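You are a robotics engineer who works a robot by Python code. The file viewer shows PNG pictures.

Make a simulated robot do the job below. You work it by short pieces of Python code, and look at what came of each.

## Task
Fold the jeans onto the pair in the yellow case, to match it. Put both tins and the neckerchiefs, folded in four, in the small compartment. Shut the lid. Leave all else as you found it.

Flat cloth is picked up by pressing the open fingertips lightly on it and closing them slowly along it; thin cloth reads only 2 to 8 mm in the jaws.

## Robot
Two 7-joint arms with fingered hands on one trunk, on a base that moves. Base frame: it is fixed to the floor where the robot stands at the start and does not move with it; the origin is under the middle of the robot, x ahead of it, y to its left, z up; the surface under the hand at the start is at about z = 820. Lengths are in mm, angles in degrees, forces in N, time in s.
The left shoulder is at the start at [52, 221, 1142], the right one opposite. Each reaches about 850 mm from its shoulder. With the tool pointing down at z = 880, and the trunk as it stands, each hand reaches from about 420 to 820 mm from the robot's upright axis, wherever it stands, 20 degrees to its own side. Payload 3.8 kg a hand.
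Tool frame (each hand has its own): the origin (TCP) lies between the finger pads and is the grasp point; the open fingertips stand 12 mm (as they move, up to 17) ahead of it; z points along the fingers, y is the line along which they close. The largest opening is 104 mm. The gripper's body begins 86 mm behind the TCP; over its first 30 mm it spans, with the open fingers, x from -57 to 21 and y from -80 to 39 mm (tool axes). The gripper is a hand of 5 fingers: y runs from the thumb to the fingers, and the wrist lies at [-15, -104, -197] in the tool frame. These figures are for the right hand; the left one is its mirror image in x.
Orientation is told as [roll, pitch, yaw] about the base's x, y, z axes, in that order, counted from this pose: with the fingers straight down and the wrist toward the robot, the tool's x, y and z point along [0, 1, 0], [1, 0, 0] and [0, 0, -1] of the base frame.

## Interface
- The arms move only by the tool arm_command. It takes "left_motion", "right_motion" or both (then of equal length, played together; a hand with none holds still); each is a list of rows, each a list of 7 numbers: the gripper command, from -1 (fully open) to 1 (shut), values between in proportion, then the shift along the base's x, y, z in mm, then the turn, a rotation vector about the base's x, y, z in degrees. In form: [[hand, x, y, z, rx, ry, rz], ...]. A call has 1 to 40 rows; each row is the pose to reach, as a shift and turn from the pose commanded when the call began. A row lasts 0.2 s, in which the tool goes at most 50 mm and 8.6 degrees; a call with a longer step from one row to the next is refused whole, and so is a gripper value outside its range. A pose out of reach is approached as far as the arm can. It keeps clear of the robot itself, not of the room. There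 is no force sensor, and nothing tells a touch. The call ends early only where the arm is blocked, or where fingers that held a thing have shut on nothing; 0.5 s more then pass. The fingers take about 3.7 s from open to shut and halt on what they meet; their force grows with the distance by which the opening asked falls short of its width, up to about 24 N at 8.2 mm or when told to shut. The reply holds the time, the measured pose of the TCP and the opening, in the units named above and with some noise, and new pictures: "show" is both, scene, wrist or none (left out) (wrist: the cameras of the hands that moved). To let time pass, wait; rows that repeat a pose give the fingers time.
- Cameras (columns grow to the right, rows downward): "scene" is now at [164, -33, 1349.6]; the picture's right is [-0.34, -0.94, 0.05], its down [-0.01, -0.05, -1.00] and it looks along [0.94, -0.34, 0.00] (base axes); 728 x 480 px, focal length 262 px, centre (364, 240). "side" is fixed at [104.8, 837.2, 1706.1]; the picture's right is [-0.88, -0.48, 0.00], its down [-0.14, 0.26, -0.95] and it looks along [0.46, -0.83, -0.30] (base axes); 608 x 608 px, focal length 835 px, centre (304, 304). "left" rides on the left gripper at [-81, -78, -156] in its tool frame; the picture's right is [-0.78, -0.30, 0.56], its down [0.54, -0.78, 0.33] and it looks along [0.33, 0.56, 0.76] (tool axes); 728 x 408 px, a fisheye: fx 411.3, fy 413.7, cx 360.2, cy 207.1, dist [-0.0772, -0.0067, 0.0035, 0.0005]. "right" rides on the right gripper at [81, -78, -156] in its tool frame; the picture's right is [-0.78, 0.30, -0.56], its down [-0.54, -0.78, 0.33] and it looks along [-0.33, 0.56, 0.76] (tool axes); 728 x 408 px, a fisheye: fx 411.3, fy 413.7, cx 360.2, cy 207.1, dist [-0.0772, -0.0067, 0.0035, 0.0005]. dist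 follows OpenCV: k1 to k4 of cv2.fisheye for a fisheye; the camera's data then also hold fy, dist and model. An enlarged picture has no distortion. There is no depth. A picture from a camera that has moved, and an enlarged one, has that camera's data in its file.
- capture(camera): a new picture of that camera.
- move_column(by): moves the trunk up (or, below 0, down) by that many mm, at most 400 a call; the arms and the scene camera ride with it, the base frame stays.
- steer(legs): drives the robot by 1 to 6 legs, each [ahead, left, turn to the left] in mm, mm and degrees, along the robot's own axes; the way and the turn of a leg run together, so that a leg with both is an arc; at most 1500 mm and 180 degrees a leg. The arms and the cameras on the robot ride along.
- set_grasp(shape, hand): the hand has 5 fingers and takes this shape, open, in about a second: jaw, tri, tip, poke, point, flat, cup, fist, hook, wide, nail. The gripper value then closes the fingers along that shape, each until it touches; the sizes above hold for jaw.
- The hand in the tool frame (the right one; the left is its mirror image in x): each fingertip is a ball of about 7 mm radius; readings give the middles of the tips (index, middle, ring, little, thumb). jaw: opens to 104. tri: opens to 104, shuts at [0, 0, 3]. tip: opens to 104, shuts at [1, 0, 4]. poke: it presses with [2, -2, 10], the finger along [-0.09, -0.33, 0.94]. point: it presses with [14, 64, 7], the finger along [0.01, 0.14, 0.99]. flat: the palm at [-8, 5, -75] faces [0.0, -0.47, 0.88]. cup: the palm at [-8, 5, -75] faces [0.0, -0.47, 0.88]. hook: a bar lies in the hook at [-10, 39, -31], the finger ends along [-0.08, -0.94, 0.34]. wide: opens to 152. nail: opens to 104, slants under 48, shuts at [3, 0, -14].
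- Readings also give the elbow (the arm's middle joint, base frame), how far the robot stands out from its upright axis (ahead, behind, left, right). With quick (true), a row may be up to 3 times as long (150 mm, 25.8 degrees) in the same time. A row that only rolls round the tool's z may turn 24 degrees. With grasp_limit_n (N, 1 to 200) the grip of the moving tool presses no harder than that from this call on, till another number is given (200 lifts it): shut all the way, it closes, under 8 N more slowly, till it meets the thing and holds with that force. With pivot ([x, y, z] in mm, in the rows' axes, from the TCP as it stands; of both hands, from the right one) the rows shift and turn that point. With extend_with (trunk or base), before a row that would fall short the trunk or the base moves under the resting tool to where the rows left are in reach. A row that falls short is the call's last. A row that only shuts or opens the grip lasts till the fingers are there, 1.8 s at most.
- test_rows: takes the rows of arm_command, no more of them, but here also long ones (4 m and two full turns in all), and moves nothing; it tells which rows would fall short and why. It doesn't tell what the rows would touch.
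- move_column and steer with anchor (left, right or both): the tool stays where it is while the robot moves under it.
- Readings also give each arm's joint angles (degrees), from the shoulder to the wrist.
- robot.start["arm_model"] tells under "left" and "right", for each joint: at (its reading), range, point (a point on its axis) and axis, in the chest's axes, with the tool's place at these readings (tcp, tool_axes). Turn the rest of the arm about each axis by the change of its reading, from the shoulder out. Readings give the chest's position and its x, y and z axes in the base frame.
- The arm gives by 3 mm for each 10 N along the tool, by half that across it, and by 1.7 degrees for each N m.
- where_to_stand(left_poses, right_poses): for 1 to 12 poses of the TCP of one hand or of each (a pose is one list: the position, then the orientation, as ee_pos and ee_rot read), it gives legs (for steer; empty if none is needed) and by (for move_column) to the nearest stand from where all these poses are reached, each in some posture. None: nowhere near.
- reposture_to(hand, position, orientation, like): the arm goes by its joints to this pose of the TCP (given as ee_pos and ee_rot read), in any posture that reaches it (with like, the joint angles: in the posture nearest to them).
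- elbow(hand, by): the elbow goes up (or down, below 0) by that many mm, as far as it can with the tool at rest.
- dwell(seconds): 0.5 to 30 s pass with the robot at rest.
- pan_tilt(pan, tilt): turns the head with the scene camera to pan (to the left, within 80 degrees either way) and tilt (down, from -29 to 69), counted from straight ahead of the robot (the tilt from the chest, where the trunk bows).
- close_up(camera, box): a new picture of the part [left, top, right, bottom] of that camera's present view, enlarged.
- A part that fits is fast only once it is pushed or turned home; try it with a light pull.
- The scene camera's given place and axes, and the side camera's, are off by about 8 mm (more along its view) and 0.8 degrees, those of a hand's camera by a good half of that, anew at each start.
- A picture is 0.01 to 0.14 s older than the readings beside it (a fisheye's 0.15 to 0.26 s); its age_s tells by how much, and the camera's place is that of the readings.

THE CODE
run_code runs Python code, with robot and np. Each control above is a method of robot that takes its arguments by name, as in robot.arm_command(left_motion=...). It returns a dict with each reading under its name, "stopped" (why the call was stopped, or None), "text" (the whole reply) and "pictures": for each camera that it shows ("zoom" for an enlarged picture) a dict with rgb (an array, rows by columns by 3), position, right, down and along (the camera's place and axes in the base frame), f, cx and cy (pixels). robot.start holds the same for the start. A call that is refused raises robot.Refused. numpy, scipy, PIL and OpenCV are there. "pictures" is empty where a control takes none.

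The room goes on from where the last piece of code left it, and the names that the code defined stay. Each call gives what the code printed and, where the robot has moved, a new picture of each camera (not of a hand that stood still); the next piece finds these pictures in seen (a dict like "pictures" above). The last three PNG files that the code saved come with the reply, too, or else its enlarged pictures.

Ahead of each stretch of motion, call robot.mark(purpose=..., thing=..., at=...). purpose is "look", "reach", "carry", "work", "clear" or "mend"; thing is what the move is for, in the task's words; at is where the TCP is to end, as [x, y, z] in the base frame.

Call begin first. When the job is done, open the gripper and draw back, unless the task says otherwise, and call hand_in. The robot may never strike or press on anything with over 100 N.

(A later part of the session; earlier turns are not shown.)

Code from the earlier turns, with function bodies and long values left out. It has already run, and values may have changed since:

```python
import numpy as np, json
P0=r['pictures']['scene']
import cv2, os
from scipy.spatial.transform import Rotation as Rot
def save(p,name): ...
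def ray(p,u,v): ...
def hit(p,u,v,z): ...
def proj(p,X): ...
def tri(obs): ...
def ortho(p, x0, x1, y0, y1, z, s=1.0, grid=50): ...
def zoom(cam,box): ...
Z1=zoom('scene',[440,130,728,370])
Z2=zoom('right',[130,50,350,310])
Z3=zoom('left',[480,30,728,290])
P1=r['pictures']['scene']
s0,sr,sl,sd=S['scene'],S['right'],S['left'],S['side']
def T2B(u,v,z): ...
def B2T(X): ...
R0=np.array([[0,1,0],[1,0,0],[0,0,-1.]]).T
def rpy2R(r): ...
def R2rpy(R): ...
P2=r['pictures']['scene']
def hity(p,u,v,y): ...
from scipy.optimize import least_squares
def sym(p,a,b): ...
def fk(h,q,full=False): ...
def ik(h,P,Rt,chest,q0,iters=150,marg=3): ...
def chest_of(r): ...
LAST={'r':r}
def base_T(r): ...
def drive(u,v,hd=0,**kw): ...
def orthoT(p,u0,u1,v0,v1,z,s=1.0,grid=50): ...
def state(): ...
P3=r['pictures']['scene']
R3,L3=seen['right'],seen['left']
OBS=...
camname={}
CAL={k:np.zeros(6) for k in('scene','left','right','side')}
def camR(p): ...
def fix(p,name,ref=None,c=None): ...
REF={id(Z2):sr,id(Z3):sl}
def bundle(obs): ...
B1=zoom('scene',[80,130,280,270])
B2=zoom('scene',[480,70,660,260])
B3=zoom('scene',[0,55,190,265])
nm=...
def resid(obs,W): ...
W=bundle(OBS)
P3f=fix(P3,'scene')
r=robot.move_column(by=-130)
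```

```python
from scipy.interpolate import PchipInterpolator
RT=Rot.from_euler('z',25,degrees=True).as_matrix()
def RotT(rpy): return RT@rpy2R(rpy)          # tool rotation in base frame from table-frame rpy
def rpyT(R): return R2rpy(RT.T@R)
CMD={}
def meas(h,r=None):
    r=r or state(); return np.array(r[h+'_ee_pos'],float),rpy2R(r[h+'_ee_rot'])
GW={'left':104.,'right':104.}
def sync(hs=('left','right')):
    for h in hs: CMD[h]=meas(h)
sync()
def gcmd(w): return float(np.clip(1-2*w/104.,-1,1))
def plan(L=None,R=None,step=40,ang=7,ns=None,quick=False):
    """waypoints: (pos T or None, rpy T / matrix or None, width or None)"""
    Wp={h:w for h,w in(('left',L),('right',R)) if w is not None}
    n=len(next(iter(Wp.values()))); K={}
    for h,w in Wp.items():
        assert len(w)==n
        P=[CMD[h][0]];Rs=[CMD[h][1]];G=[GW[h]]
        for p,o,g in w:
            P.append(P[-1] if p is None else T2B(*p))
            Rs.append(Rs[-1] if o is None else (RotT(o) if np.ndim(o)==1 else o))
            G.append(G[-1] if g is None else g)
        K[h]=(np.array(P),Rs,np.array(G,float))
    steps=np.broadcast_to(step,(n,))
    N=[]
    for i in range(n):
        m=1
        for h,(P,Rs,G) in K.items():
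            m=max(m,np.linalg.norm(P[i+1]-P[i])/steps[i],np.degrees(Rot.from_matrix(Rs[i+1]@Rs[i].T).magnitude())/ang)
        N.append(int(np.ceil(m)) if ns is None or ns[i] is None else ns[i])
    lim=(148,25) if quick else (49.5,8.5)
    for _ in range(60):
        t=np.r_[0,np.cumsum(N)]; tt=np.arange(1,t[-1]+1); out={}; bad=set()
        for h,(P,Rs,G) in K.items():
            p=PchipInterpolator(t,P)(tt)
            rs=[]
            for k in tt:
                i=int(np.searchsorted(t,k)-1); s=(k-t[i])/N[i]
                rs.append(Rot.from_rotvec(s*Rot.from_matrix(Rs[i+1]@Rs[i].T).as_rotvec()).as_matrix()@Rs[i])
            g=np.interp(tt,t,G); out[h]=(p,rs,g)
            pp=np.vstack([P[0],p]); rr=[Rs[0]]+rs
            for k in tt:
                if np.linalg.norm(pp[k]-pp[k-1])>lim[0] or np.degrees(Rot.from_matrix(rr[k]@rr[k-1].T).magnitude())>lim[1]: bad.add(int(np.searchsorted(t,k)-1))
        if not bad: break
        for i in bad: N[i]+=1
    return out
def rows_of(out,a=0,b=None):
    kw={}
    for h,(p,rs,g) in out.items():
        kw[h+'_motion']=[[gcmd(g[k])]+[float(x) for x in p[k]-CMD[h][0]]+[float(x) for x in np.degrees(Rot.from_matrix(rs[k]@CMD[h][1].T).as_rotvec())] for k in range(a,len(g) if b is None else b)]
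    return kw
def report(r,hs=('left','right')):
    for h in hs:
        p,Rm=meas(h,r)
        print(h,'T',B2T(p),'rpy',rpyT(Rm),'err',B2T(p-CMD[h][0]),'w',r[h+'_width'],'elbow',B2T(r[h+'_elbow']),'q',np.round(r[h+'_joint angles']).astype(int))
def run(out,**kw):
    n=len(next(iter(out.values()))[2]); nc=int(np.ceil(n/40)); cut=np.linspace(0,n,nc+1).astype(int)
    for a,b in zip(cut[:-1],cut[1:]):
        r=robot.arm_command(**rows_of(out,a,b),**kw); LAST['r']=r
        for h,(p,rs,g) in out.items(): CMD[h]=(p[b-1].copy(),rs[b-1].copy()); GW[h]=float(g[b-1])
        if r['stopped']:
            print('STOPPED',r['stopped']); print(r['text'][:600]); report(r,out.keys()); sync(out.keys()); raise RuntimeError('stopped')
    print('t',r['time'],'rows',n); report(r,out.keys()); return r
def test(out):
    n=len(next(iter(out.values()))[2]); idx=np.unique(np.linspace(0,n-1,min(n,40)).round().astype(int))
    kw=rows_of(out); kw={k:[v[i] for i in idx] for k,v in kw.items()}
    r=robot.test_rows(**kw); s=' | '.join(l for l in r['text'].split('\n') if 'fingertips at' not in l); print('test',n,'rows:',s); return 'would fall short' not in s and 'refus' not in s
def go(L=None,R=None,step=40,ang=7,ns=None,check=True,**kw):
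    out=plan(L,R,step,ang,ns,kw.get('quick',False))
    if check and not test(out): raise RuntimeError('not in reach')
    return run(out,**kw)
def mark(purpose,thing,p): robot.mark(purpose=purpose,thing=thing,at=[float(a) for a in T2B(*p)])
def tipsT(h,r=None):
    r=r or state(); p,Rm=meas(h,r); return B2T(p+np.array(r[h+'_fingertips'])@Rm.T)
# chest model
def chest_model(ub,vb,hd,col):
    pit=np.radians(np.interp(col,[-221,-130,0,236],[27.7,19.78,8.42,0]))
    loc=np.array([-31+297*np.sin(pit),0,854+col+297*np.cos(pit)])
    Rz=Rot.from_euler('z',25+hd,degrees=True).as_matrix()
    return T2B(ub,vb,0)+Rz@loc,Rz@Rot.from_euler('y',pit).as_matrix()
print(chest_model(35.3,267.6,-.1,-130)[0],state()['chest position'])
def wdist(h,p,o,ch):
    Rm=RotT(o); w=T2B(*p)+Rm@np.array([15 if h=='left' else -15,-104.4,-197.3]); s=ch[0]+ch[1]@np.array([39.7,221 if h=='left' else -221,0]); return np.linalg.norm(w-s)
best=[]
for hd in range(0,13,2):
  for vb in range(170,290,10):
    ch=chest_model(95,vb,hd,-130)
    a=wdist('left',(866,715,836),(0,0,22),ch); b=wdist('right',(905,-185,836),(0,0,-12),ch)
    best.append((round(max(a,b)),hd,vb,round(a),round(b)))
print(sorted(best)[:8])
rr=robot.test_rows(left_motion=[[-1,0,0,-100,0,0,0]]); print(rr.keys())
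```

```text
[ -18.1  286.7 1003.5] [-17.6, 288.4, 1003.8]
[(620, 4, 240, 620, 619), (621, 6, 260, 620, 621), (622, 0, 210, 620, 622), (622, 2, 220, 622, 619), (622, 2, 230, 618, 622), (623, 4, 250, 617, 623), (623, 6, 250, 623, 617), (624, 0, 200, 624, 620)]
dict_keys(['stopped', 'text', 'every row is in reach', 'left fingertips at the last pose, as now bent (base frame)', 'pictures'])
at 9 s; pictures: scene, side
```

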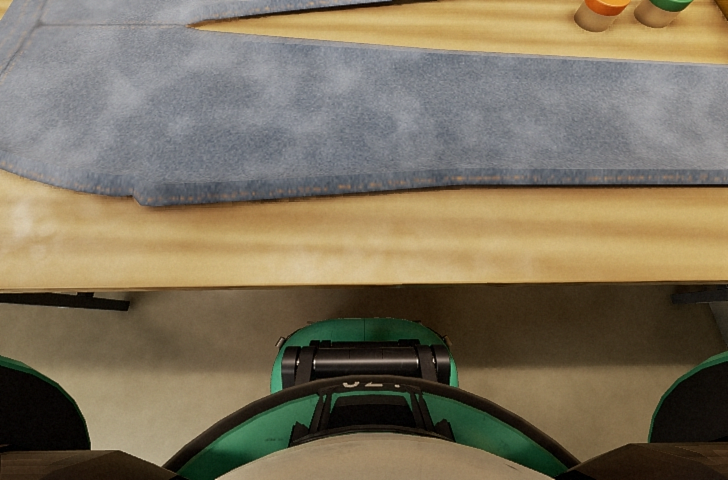

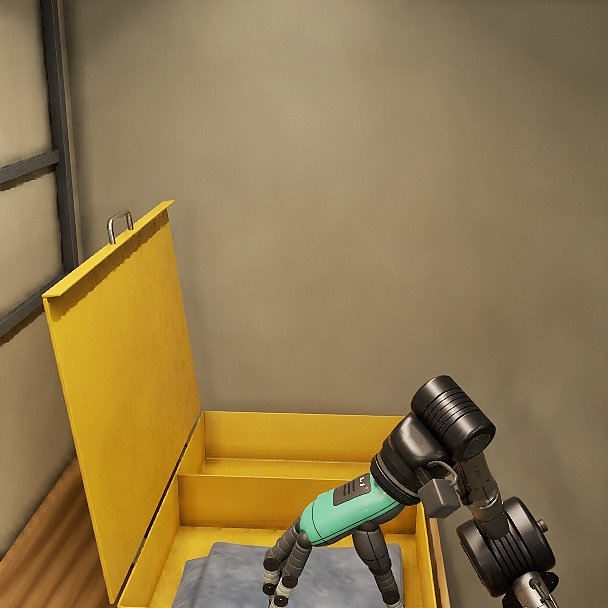

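```python
mark('reach','jeans',(660,385,1187))
r=drive(102,242,4); sync()
Pe=r['pictures']['scene']; save(Pe,'pe.png')
Pef=fix(Pe,'scene')
r=robot.pan_tilt(pan=-2,tilt=20); LAST['r']=r
report(r)
oL=(0,0,0);
def Rtool(h,yaw,pitch=0,lean=0):
    # lean>0: wrist toward the index side (about the closing axis); pitch<0: fingers point forward
    s=1 if h=='left' else -1
    return RT@Rot.from_euler('z',yaw,degrees=True).as_matrix()@Rot.from_euler('y',pitch,degrees=True).as_matrix()@Rot.from_euler('x',s*lean,degrees=True).as_matrix()@R0
RL=Rtool('left',22,0,5); RR=Rtool('right',-14,0,5)
print(RT.T@RL@np.array([15,-104,-197]),RT.T@RR@np.array([-15,-104,-197]))
out=plan(L=[((800,660,960),RL,70),((864,715,865),RL,66),((864,715,833),RL,66)],R=[((820,-140,960),RR,70),((905,-185,865),RR,66),((905,-185,833),RR,66)])
test(out)
```

```text
base T [103.9 247.4   4. ] stopped None
left T [ 655.2  386.4 1184.2] rpy [-0.2  0.2  4.1] err [ 0.2  0.  -0.4] w 103.8 elbow [ 428.8  574.4 1134. ] q [ 137   22  -56   73   71 -116   44]
right T [ 546.    27.5 1185.3] rpy [ 0.  -0.4  4. ] err [ 0.2  0.  -0.3] w 103.8 elbow [ 361.7 -189.7 1128. ] q [ 156   57  -70   99  -80  115 -135]
[-95.6 -41.  197.6] [-100.4   27.3  197.6]
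test 15 rows: every row is in reach
at 12 s; pictures: scene, right, left, side, pe.png
```

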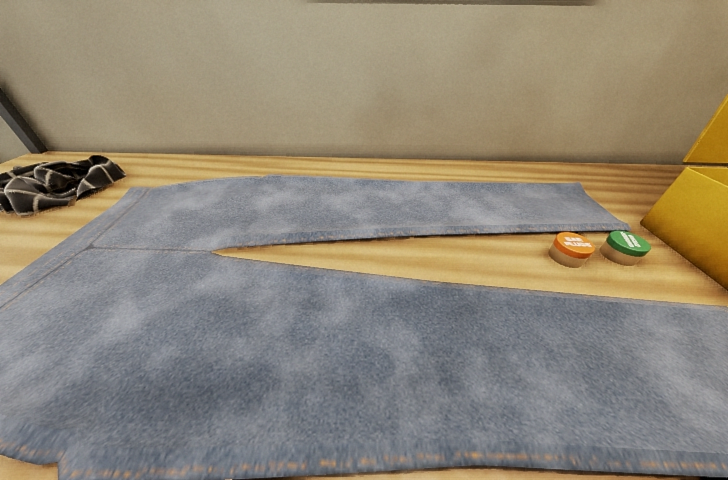

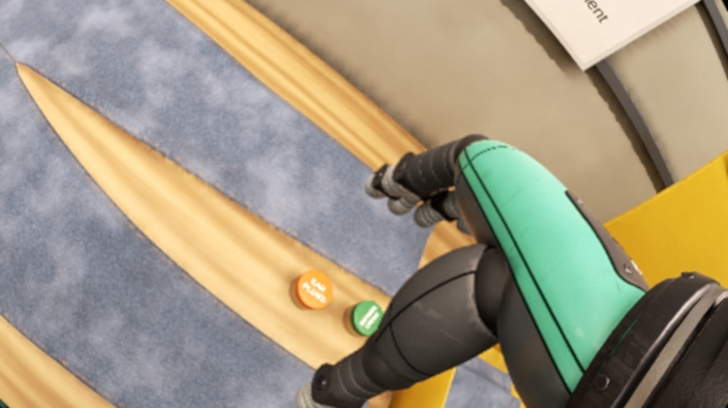

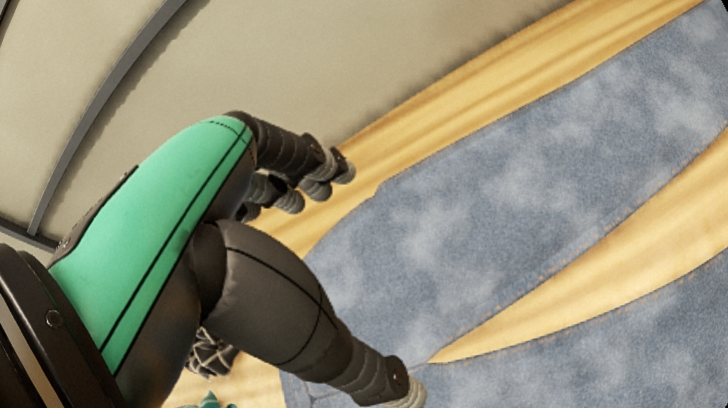

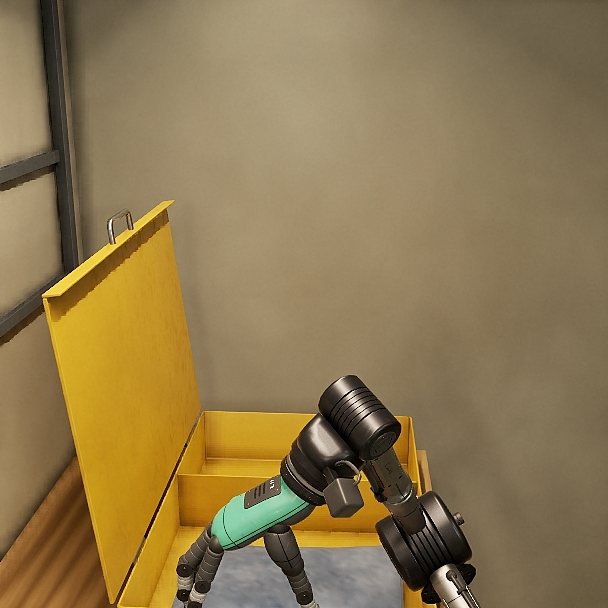

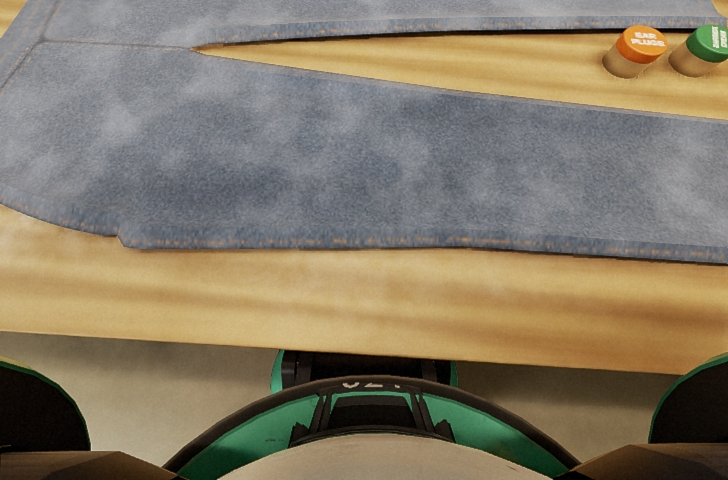

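```python
mark('reach','jeans',(905,-185,833))
r=go(L=[((800,660,965),RL,72),((864,715,868),RL,66)],R=[((820,-140,965),RR,72),((905,-185,868),RR,66)],step=[45,30])
print(r['left_fingertips'],r['right_fingertips']); print(tipsT('left'),tipsT('right')); print(r['chest position'],r['trunk travel left (down, up)'])
def cap(cam):
    p=robot.capture(camera=cam)['pictures'][cam]; return fix(p,cam)
def overlay(p,ptsT,col=(255,0,0)):
    im=np.ascontiguousarray(p['rgb']).copy()
    for q in ptsT:
        uv=proj(p,T2B(*q))[0]
        if np.all(np.isfinite(uv)) and abs(uv).max()<5000: cv2.circle(im,(int(round(uv[0])),int(round(uv[1]))),2,col,-1)
    return im
cl,cr=cap('left'),cap('right')
save(np.hstack([orthoT(cl,750,1000,600,850,830,2.4,25),orthoT(cr,750,1000,-300,-50,830,2.4,25)]),'o1.png')
save(np.vstack([overlay(cl,tipsT('left')),overlay(cr,tipsT('right'))]),'o2.png')
```

```text
test 15 rows: every row is in reach
t 15.9 rows 15
left T [864.1 714.8 867.8] rpy [ 4.9  0.2 22. ] err [ 0.1 -0.2 -0.2] w 65.7 elbow [ 448.8  617.3 1012.9] q [113  31 -76  31  63 -66  17]
right T [ 904.9 -185.6  868.1] rpy [ -4.9  -0.1 -13.9] err [-0.1 -0.6  0.1] w 67.9 elbow [ 481.3 -110.9 1020.8] q [ 117   38  -87   31 -105   63 -169]
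[[-5.3, 39.9, 3.4], [11.3, 40.6, 3.9], [27.1, 39.9, -0.3], [43.5, 43.0, -13.0], [-0.1, -40.9, 3.5]] [[5.8, 39.6, 4.1], [-10.8, 39.5, 4.5], [-27.2, 41.5, 0.2], [-42.8, 42.9, -13.0], [-0.3, -40.0, 3.4]]
[[903.  725.1 863.8]
 [897.4 740.7 864.7]
 [891.  754.7 870.3]
 [888.2 770.1 884.3]
 [826.1 699.6 864.4]] [[ 944.7 -189.9  863.6]
 [ 940.6 -205.9  864.6]
 [ 938.7 -221.9  870.3]
 [ 936.6 -236.2  884.8]
 [ 866.  -176.6  864.7]]
[51.1, 298.4, 1003.4] [-91.0, 365.0]
at 16 s; pictures: scene, right, left, side, o1.png, o2.png
```

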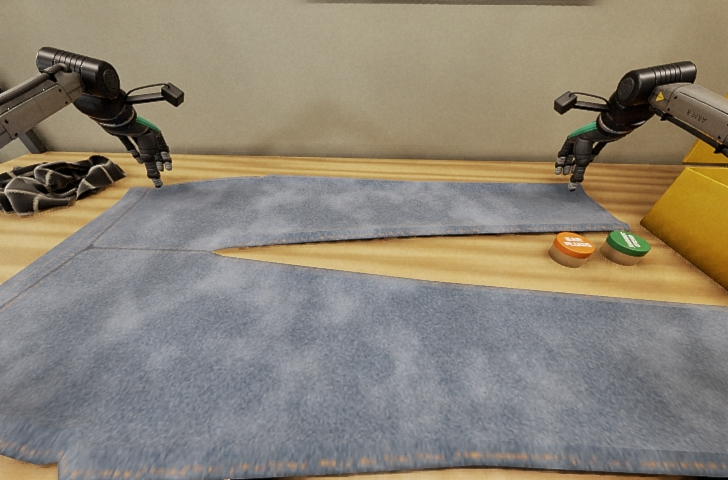

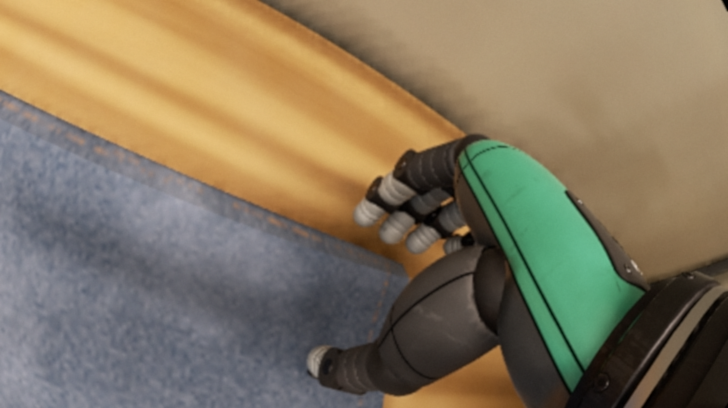

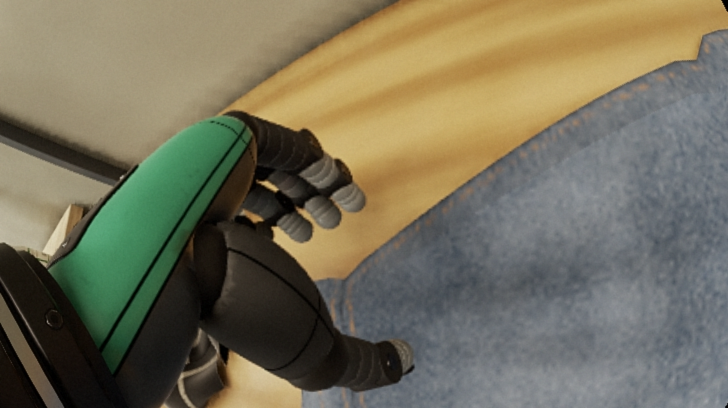

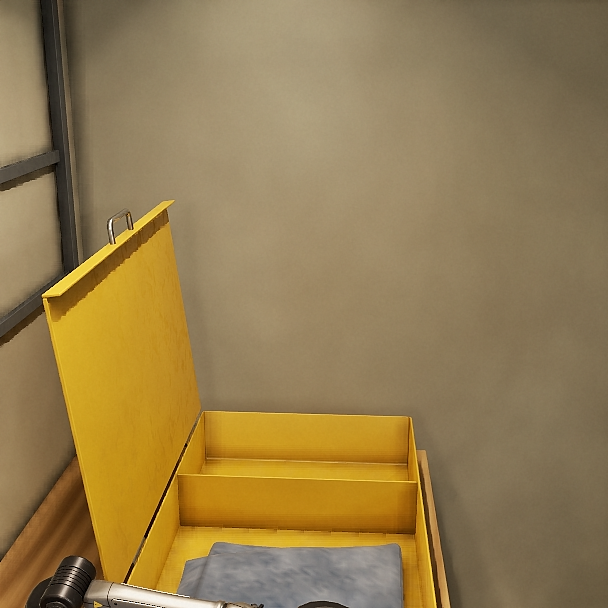

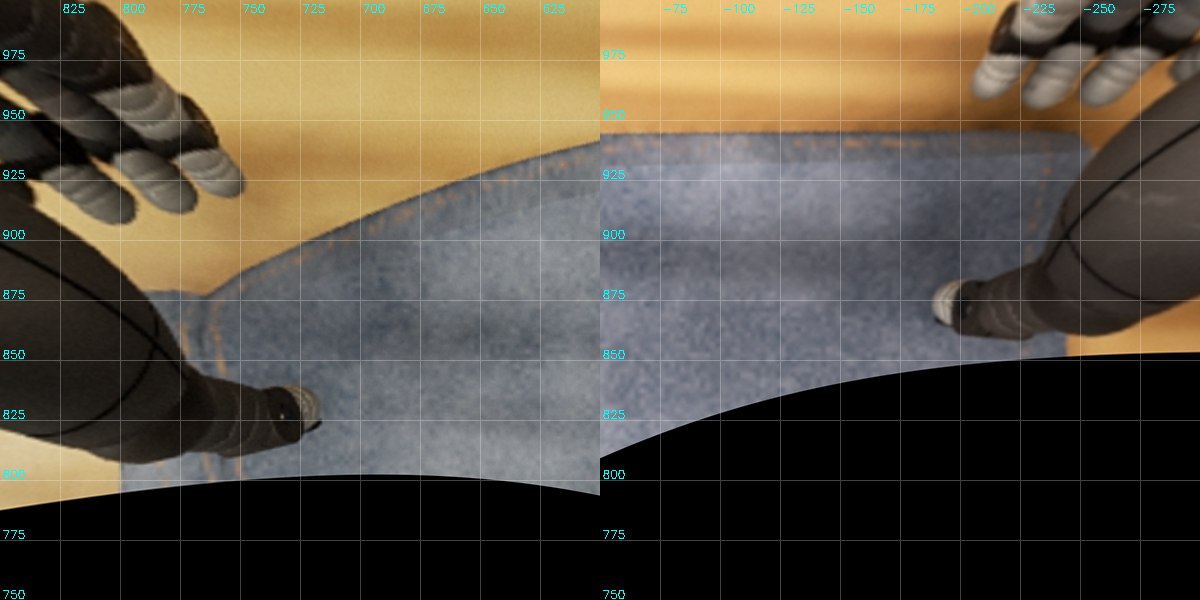

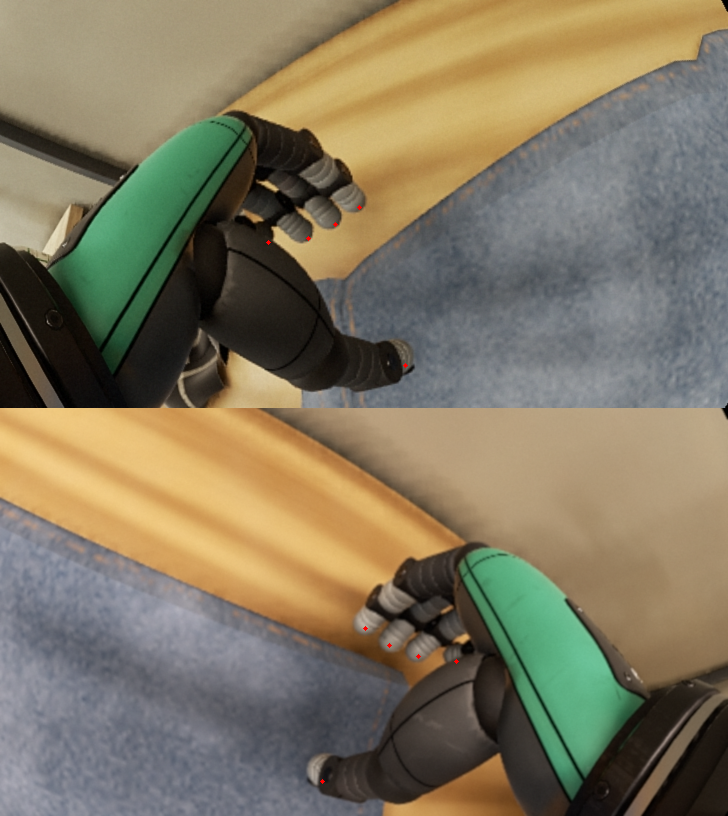

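```python
rawL=robot.capture(camera='left')['pictures']['left']; rawR=robot.capture(camera='right')['pictures']['right']; rawS=robot.capture(camera='scene')['pictures']['scene']
def crop(p,box,k,pts=None):
    x0,y0,x1,y1=box; im=cv2.resize(np.ascontiguousarray(p['rgb'][y0:y1,x0:x1]),None,fx=k,fy=k,interpolation=cv2.INTER_CUBIC)
    if pts is not None:
        for X in pts:
            uv=proj(p,T2B(*X))[0]; d=np.linalg.norm(T2B(*X)-p['position'])
            c=(int((uv[0]-x0)*k),int((uv[1]-y0)*k)); cv2.circle(im,c,int(7/d*p['f']*k),(255,0,0),1); cv2.circle(im,c,1,(255,0,0),-1)
    return im
save(np.hstack([crop(rawL,(260,160,440,400),3,tipsT('left')),crop(rawR,(290,160,470,400),3,tipsT('right'))]),'o1.png')
zl=zoom('scene',[130,140,200,200]); zr=zoom('scene',[540,140,610,200])
save(np.hstack([crop(fix(zl,'scene',rawS),(100,0,628,480),1,tipsT('left')),crop(fix(zr,'scene',rawS),(100,0,628,480),1,tipsT('right'))]),'o2.png')
```

```text
at 16 s; pictures: o1.png, o2.png
```

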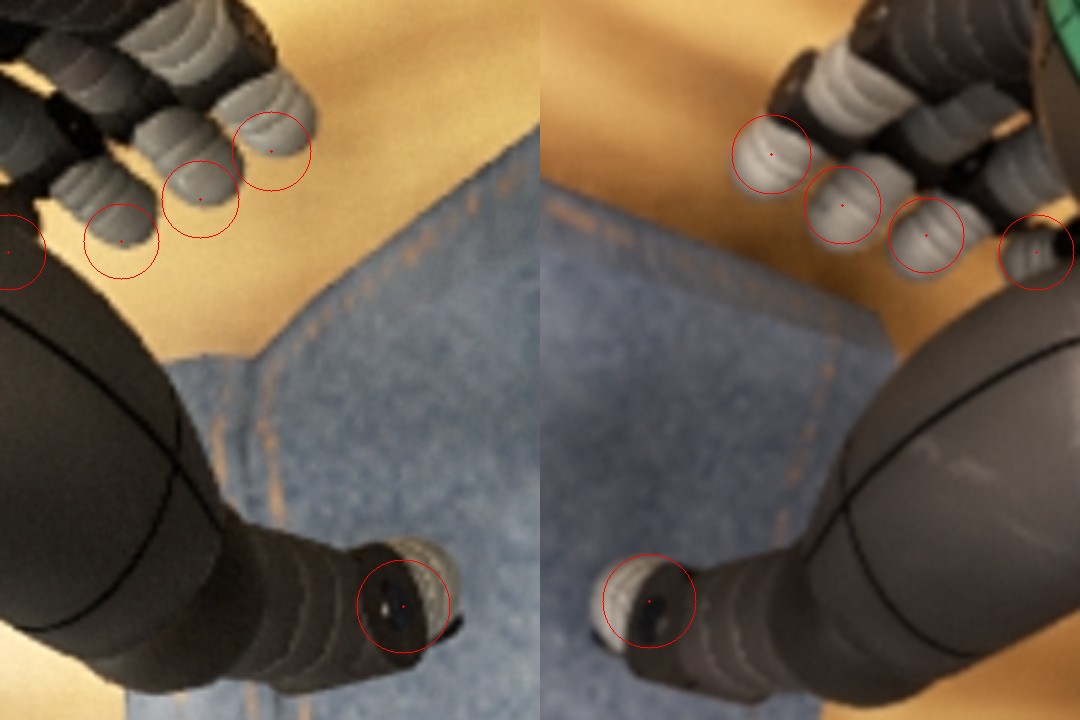

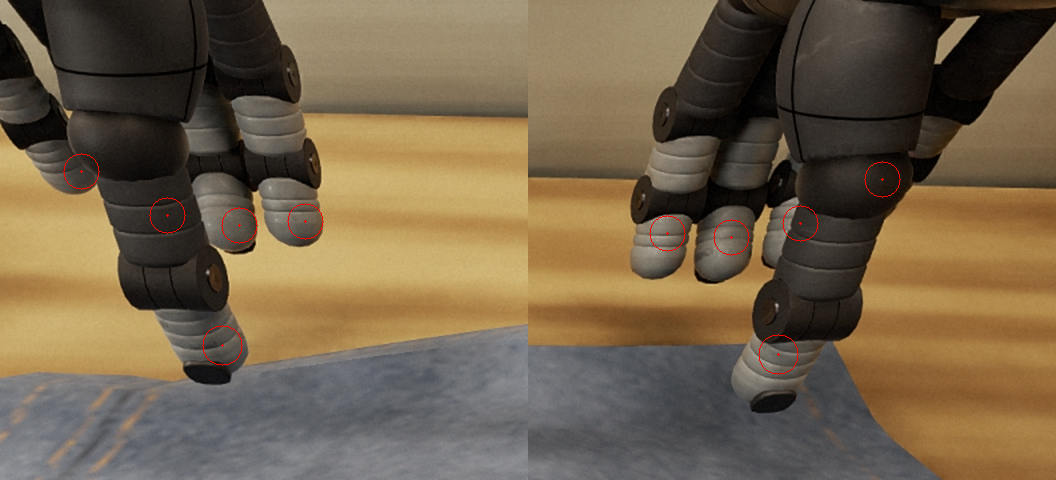

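```python
tl=np.array([T2B(*x) for x in tipsT('left')]); tr=np.array([T2B(*x) for x in tipsT('right')])
KNOWN=[('left',rawL,None,tl[i],uv,0.8) for i,uv in zip((0,1,2,4),[(353,199),(328.3,216),(300,229),(397.7,354)])]+\
      [('right',rawR,None,tr[i],uv,0.8) for i,uv in zip((0,1,2,4),[(366,213.3),(390,231),(418,241),(322,361)])]+\
      [('scene',zl,rawS,tl[0],(394,222),10),('scene',zl,rawS,tl[4],(316,357),10),('scene',zr,rawS,tr[0],(229,256),10),('scene',zr,rawS,tr[4],(334,384),10)]
P4=rawS; camname[id(P4)]='scene'; camname[id(Pe)]='scene'; camname[id(rawL)]='left'; camname[id(rawR)]='right'
OBS['crotch']+=[(P4,214,253),(Pe,191,47)]
OBS['orange']+=[(P4,574,241.5),(Pe,645,40)]
OBS['green']+=[(P4,629,241)]
OBS['rimBL']+=[(P4,686,168)]
OBS['waistC']=[(P3,166,151),(P4,92,247),(Pe,43,41)]
def bundle(obs):
    names=list(obs); X0=np.array([tri(obs[k])[0] for k in names]); cams=list(CAL)
    def f(x):
        c={k:x[6*i:6*i+6] for i,k in enumerate(cams)}; X=x[24:].reshape(-1,3); res=[]; cache={}
        for j,k in enumerate(names):
            for p,u,v in obs[k]:
                n=camname[id(p)]
                if id(p) not in cache: cache[id(p)]=fix(p,n,REF.get(id(p)),c[n])
                sig=1.0*max(1,p['f']/500)*(2 if n in('left','right') else 1)
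                res+=list((proj(cache[id(p)],X[j])[0]-[u,v])/sig)
        for n,p,ref,Xk,uv,sig in KNOWN: res+=list((proj(fix(p,n,ref,c[n]),Xk)[0]-uv)/sig)
        for k in cams:
            s=(5,5,8,.6,.6,.6) if k in('scene','side') else (3,3,4,.4,.4,.4)
            res+=list(c[k]/s)
        return np.array(res)
    s=least_squares(f,np.r_[np.concatenate([CAL[k] for k in cams]),X0.ravel()],loss='soft_l1',x_scale='jac',max_nfev=30)
    for i,k in enumerate(cams): CAL[k]=s.x[6*i:6*i+6]
    print('rms',np.sqrt(np.mean(s.fun**2)))
    return {k:s.x[24:].reshape(-1,3)[j] for j,k in enumerate(names)}
W=bundle(OBS)
with np.printoptions(precision=2): print(CAL)
for k in W: print(k,B2T(W[k]))
for n,p,ref,Xk,uv,sig in KNOWN: print(n,proj(fix(p,n,ref),Xk)[0]-uv)
cl,cr=fix(rawL,'left'),fix(rawR,'right')
def marks(im,u1,v1,s,pts,col=(255,0,0),rad=7):
    im=im.copy()
    for p in pts: cv2.circle(im,(int((v1-p[1])*s),int((u1-p[0])*s)),int(rad*s),col,1)
    return im
save(np.hstack([marks(orthoT(cl,750,1000,600,850,826,2.4,25),1000,850,2.4,tipsT('left')),marks(orthoT(cr,750,1000,-300,-50,826,2.4,25),1000,-50,2.4,tipsT('right'))]),'o1.png')
```

```text
rms 0.8234685529222818
{'scene': array([  0.88,   0.51, -15.89,   0.1 ,   0.22,   0.37]), 'left': array([ 1.85,  7.19,  5.92,  0.34, -0.88, -0.22]), 'right': array([ 1.28, -0.97,  1.21, -0.01, -0.15, -0.23]), 'side': array([ 0.24, -0.44,  2.23,  0.39,  0.02,  0.14])}
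rimBL [ 784.5 -283.8  943.3]
rimFL [ 328.4 -282.9  949.9]
divB [ 782.3 -678.8  938.4]
rimBR [ 794.4 -964.8  938.1]
rimFR [ 330.  -951.8  942. ]
lidTL [ 848.  -280.3 1406.6]
lidTR [ 825.3 -933.8 1409.5]
handle [ 838.3 -606.8 1449.1]
orange [680.1 -78.4 857.1]
green [ 688.6 -173.1  855.9]
hemNearOut [ 398.2 -240.8  837. ]
hemNearIn [ 575.  -242.   833.8]
hemFarIn [ 758.6 -241.7  830.2]
hemFarOut [ 925.2 -241.6  840. ]
modelWaistL [ 746.1 -354.9  842.4]
modelWaistR [ 744.2 -541.4  846. ]
modelFoldL [ 374.4 -379.8  848.4]
modelFarR [ 699.6 -606.2  844.7]
floorBL [ 786.4 -682.   826.7]
crotch [663.9 517.9 831.4]
waistC [665.  729.9 830.4]
left [-0.  -0.3]
left [ 0.3 -0.6]
left [1.7 0.7]
left [-0.7  0.5]
right [-0.2 -0. ]
right [-0.6 -0.6]
right [-0.3 -0.2]
right [1.8 2. ]
scene [2.1 5.8]
scene [-2.2 -3.2]
scene [  0.4 -20.3]
scene [  5.  -26.5]
at 16 s; pictures: o1.png
```

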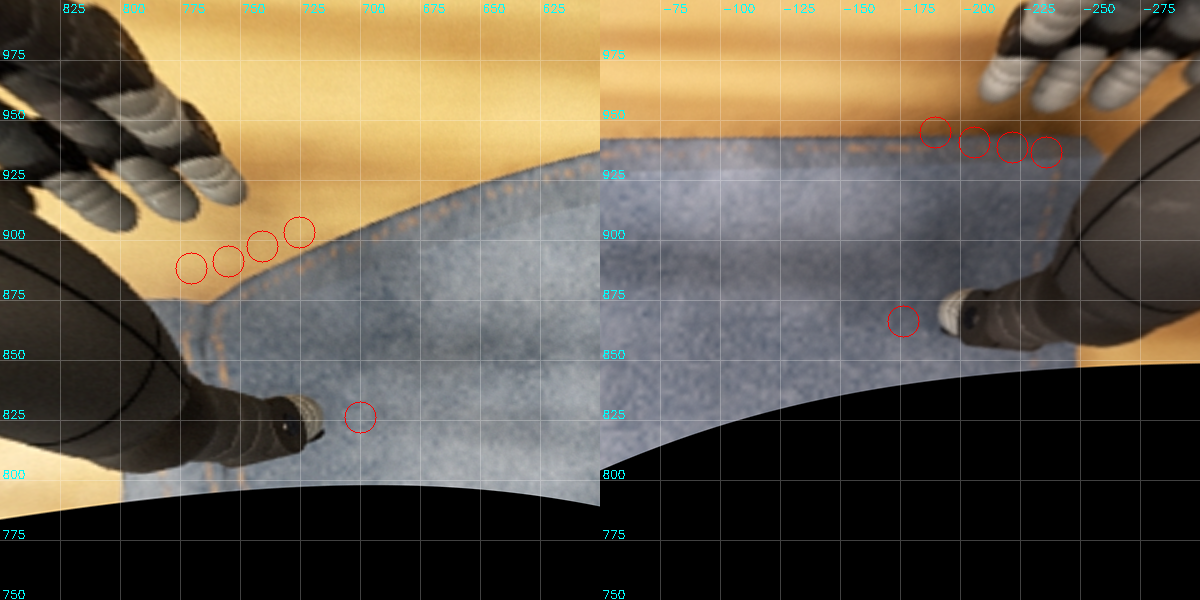

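```python
RR=Rtool('right',-12,0,5)
r=go(L=[((868,716,852),RL,72),((868,716,833),RL,72)],R=[((912,-185,854),RR,80),((912,-185,835),RR,80)],ns=[3,3])
print(np.array(r['left_fingertips']),np.array(r['right_fingertips'])); print(tipsT('left'),tipsT('right'))
rs=robot.capture(camera='scene')['pictures']['scene']
zl=zoom('scene',[120,150,210,220]); zr=zoom('scene',[535,150,625,220])
save(np.hstack([zl['rgb'],zr['rgb']]),'o2.png')
```

```text
test 6 rows: every row is in reach
t 17.6 rows 6
left T [867.2 715.6 834.8] rpy [ 4.9  0.2 22. ] err [-0.8 -0.4  1.8] w 70.4 elbow [450.2 615.3 998. ] q [110  31 -76  30  62 -63  18]
right T [ 912.  -184.4  840. ] rpy [ -4.9  -0.1 -12.2] err [0.  0.6 5. ] w 82.5 elbow [ 487.6  -97.2 1018.9] q [ 118   36 -103   26  -89   56 -173]
[[ -6.5  43.1   3.8]
 [ 10.5  42.2   3.9]
 [ 27.8  42.9  -0.1]
 [ 41.4  46.  -13.7]
 [ -0.1 -42.9   3.5]] [[  6.3  47.8   4.5]
 [-10.7  47.    3.7]
 [-27.6  48.1   0. ]
 [-42.1  44.4 -13. ]
 [ -1.1 -48.3   3.6]]
[[909.4 726.  830.3]
 [902.2 741.4 831.7]
 [896.6 757.3 837.1]
 [894.8 770.  851.8]
 [827.3 699.7 831.5]] [[ 960.  -188.8  835.1]
 [ 955.6 -205.1  837.3]
 [ 953.2 -221.5  842.4]
 [ 946.8 -233.7  856.6]
 [ 864.5 -175.6  836.4]]
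at 18 s; pictures: scene, right, left, side, o2.png
```

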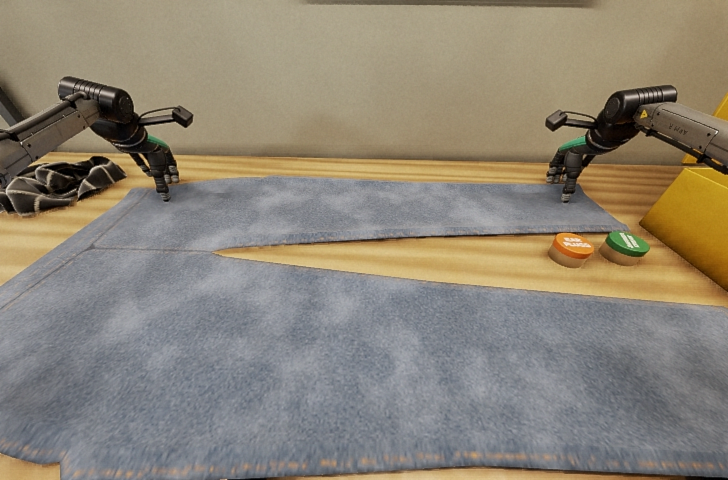

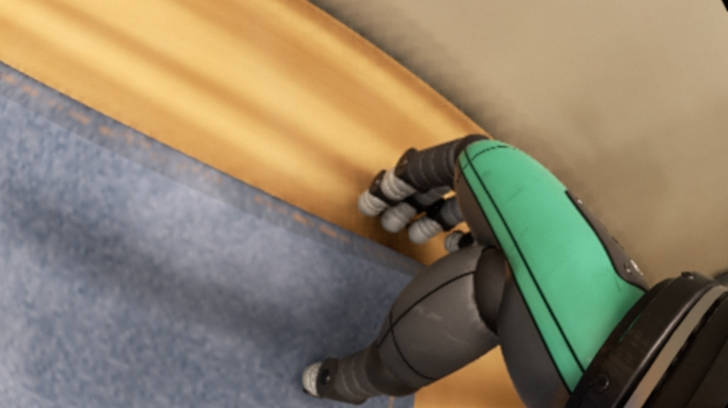

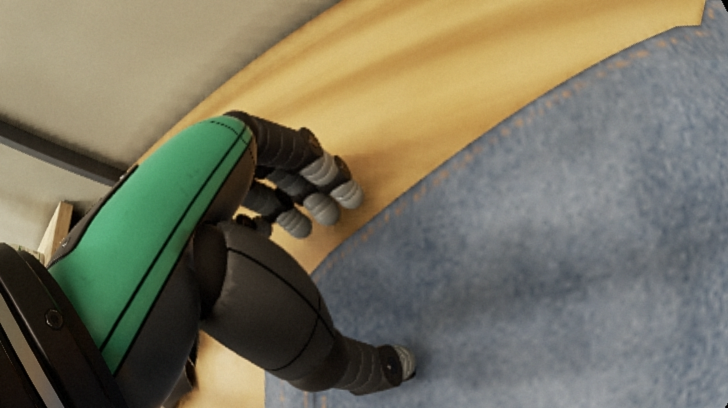

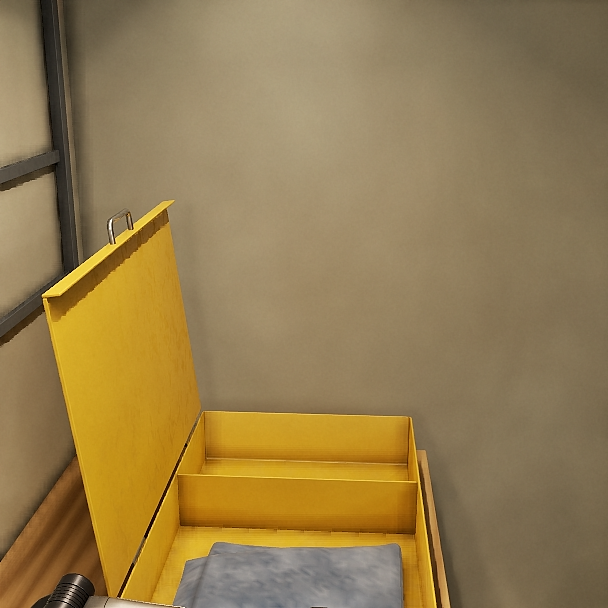

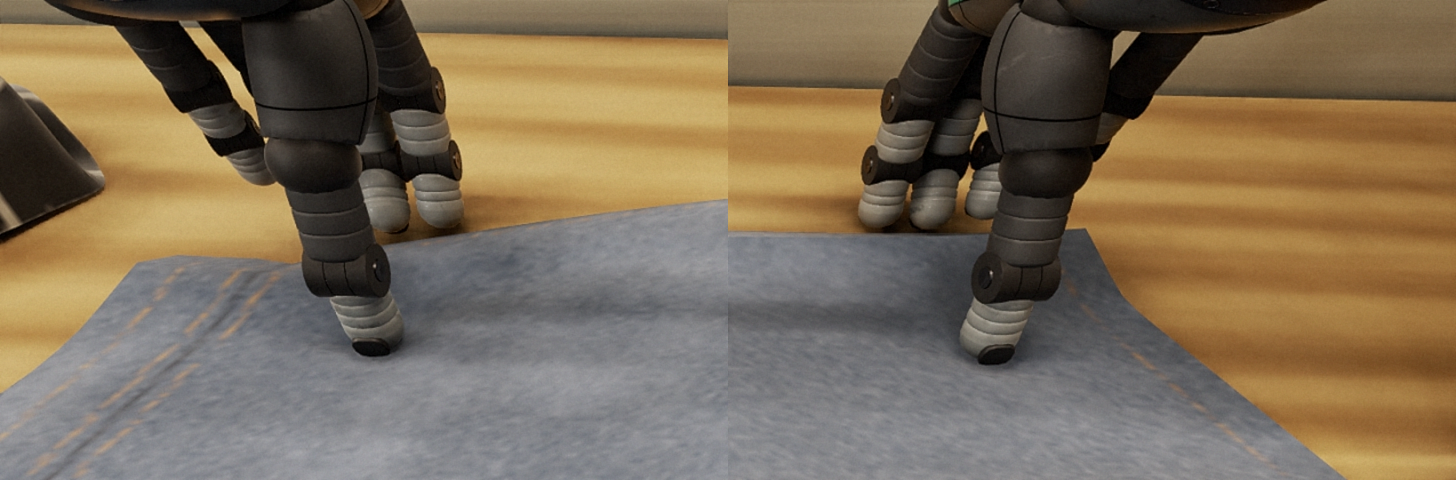

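```python
mark('work','jeans',(910,-185,838))
r=go(L=[((868,716,832.5),None,60),((867,716,832.5),None,0),(None,None,0)],R=[((911,-185,837.5),None,68),((908,-185,837.5),None,0),(None,None,0)],ns=[2,13,2])
print(np.array(r['left_fingertips']),np.array(r['right_fingertips']))
zl=zoom('scene',[120,150,210,220]); zr=zoom('scene',[535,150,625,220])
save(np.hstack([zl['rgb'],zr['rgb']]),'o2.png')
```

```text
test 17 rows: every row is in reach
t 26.2 rows 17
left T [867.2 715.  834.5] rpy [ 4.9  0.  22. ] err [ 0.2 -1.   2. ] w 6.5 elbow [449.5 618.2 997.1] q [110  31 -76  31  62 -63  18]
right T [ 908.4 -185.   840.5] rpy [ -4.9  -0.2 -12.2] err [ 0.4 -0.   3. ] w 5.6 elbow [ 482.5 -108.  1021.1] q [ 119   38 -104   30  -90   56 -170]
[[ -5.5  11.    2.5]
 [ 10.3   8.8   3.1]
 [ 27.6   7.1  -0.2]
 [ 43.    7.5 -11.7]
 [  0.   -4.9   1.1]] [[  8.5  10.    4.1]
 [-10.9   7.    1.7]
 [-26.7   5.    0. ]
 [-43.4   7.4 -12.2]
 [  2.1  -1.4  -0.2]]
at 26 s; pictures: scene, right, left, side, o2.png
```

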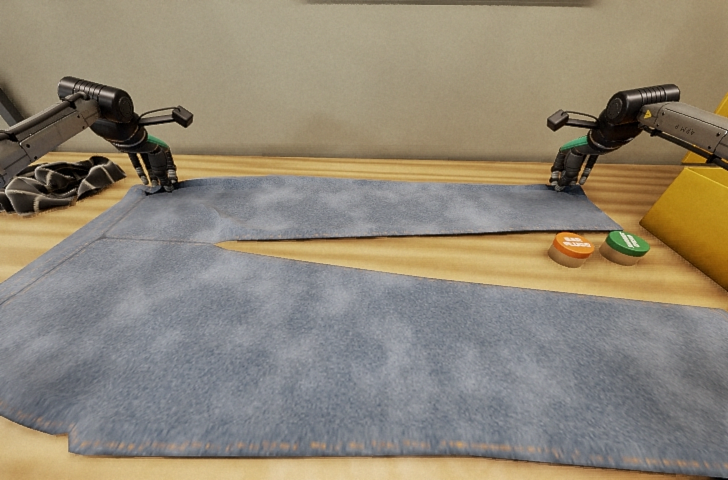

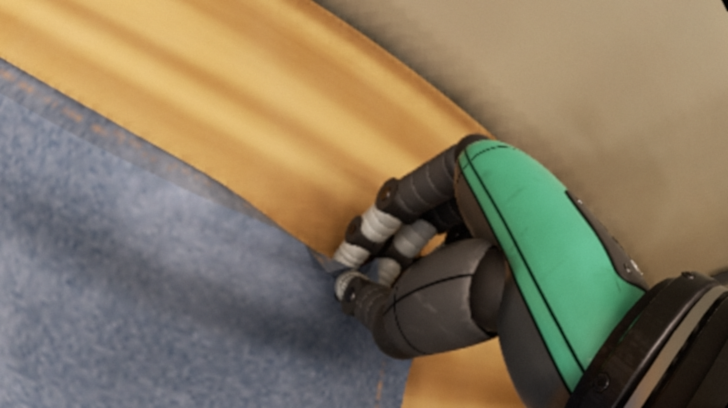

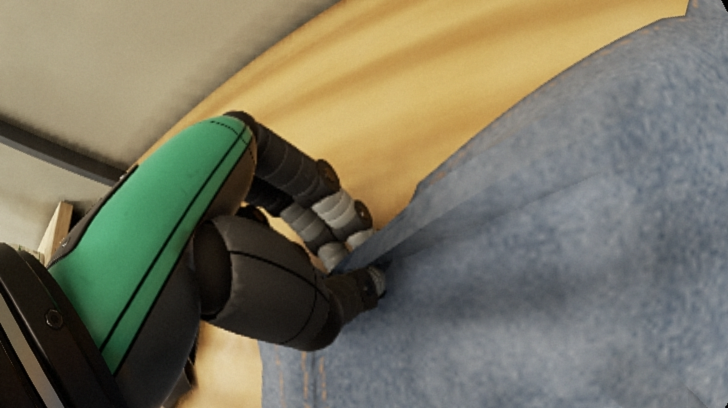

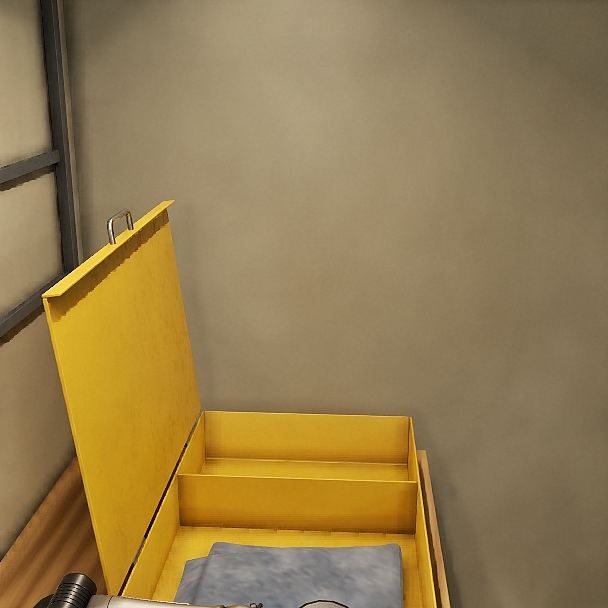

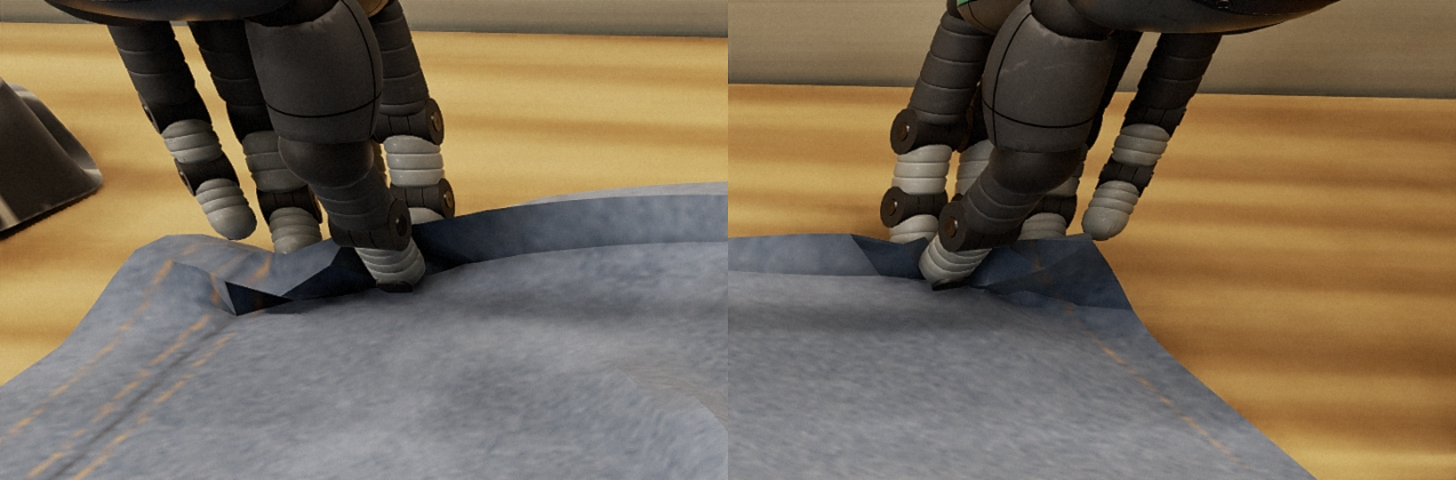

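```python
sc=cap('scene'); save(orthoT(sc,300,1050,-300,900,831,0.9),'o1.png')
print('crotch',B2T(hit(sc,214,243,830)),'waistC',B2T(hit(sc,105,237,830)))
mark('work','jeans',(830,-172,1080))
r=go(L=[((860,716,865),None,0),((830,716,935),Rtool('left',22,-12,5),0)],R=[((902,-185,880),None,0),((870,-178,1010),Rtool('right',-12,-15,5),0)],step=[14,26])
```

```text
crotch [684.1 527.8 830. ] waistC [692.4 729.2 830. ]
test 10 rows: every row is in reach
t 28.9 rows 10
left T [830.5 715.5 934. ] rpy [  5.1 -12.1  21.9] err [ 0.5 -0.5 -1. ] w 3.1 elbow [ 382.7  695.5 1016.9] q [116  51 -79  67  56 -67  35]
right T [ 870.6 -178.1 1009.5] rpy [ -5.2 -15.  -12. ] err [ 0.6 -0.1 -0.5] w 0.6 elbow [ 410.1 -181.3 1075.8] q [ 139   55 -104   64 -106   61 -154]
at 29 s; pictures: scene, right, left, side, o1.png
```

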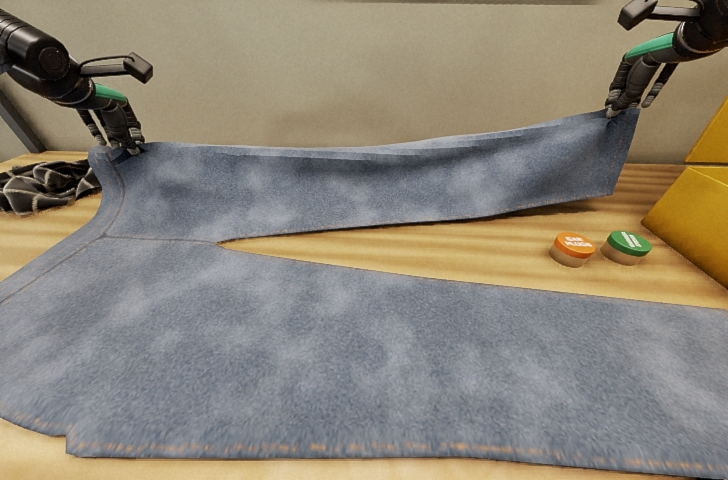

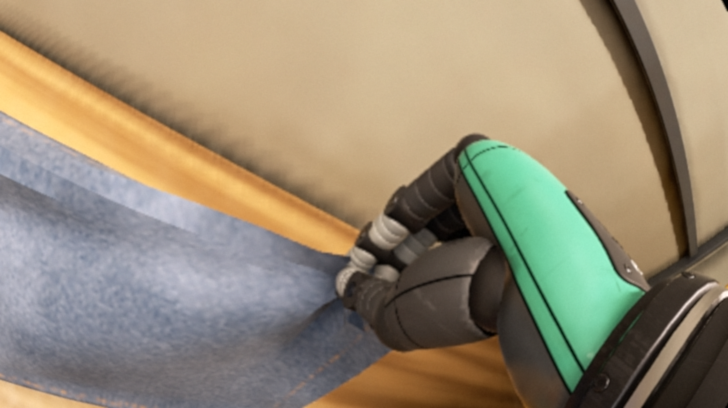

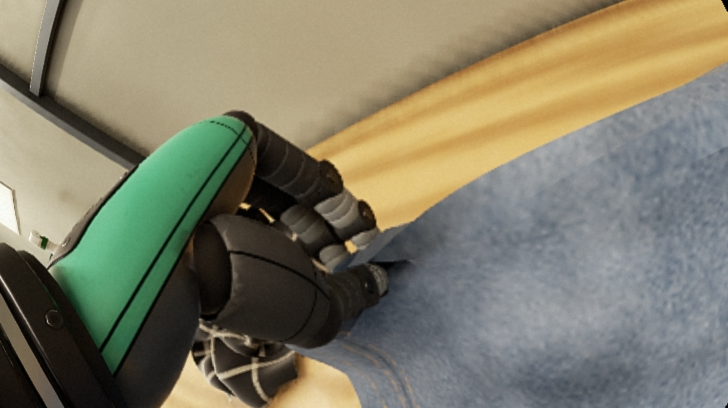

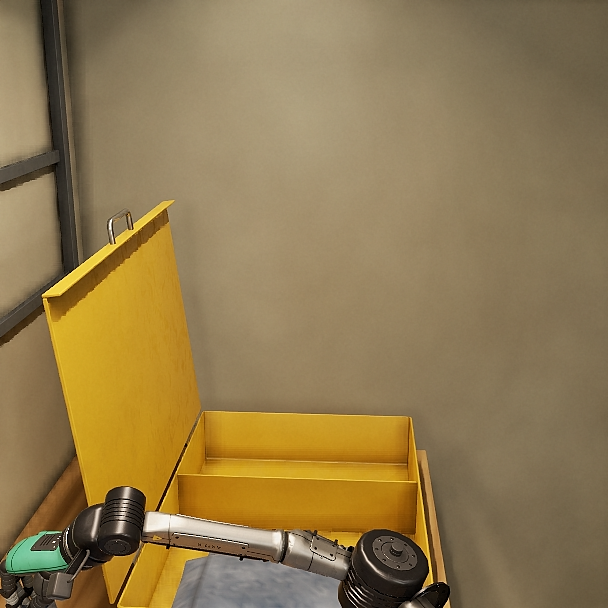

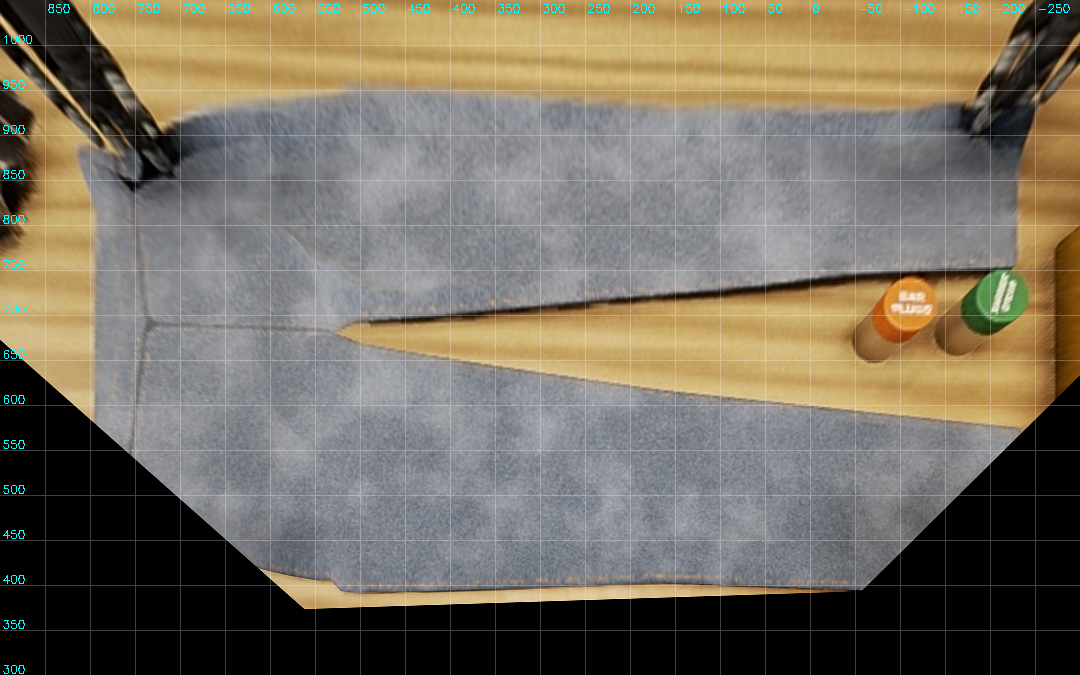

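```python
r=go(L=[((790,716,978),Rtool('left',18,-22,5),0)],R=[((835,-172,1075),Rtool('right',-12,-24,5),0),((795,-167,1118),Rtool('right',-12,-30,5),0)][1:],step=22)
z1=zoom('scene',[420,40,700,280]); save(z1,'z1.png')
```

```text
test 6 rows: every row is in reach
t 31.7 rows 6
left T [790.4 715.6 977.3] rpy [  5.1 -22.   18. ] err [ 0.4 -0.4 -0.7] w 2.8 elbow [ 326.7  733.9 1012.9] q [116  64 -76  87  52 -64  39]
right T [ 795.2 -166.4 1117. ] rpy [ -5.1 -29.8 -11.9] err [ 0.2  0.6 -1. ] w 0.6 elbow [ 343.1 -224.9 1073.9] q [ 153   70 -102   89 -118   66 -144]
at 32 s; pictures: scene, right, left, side, z1.png
```

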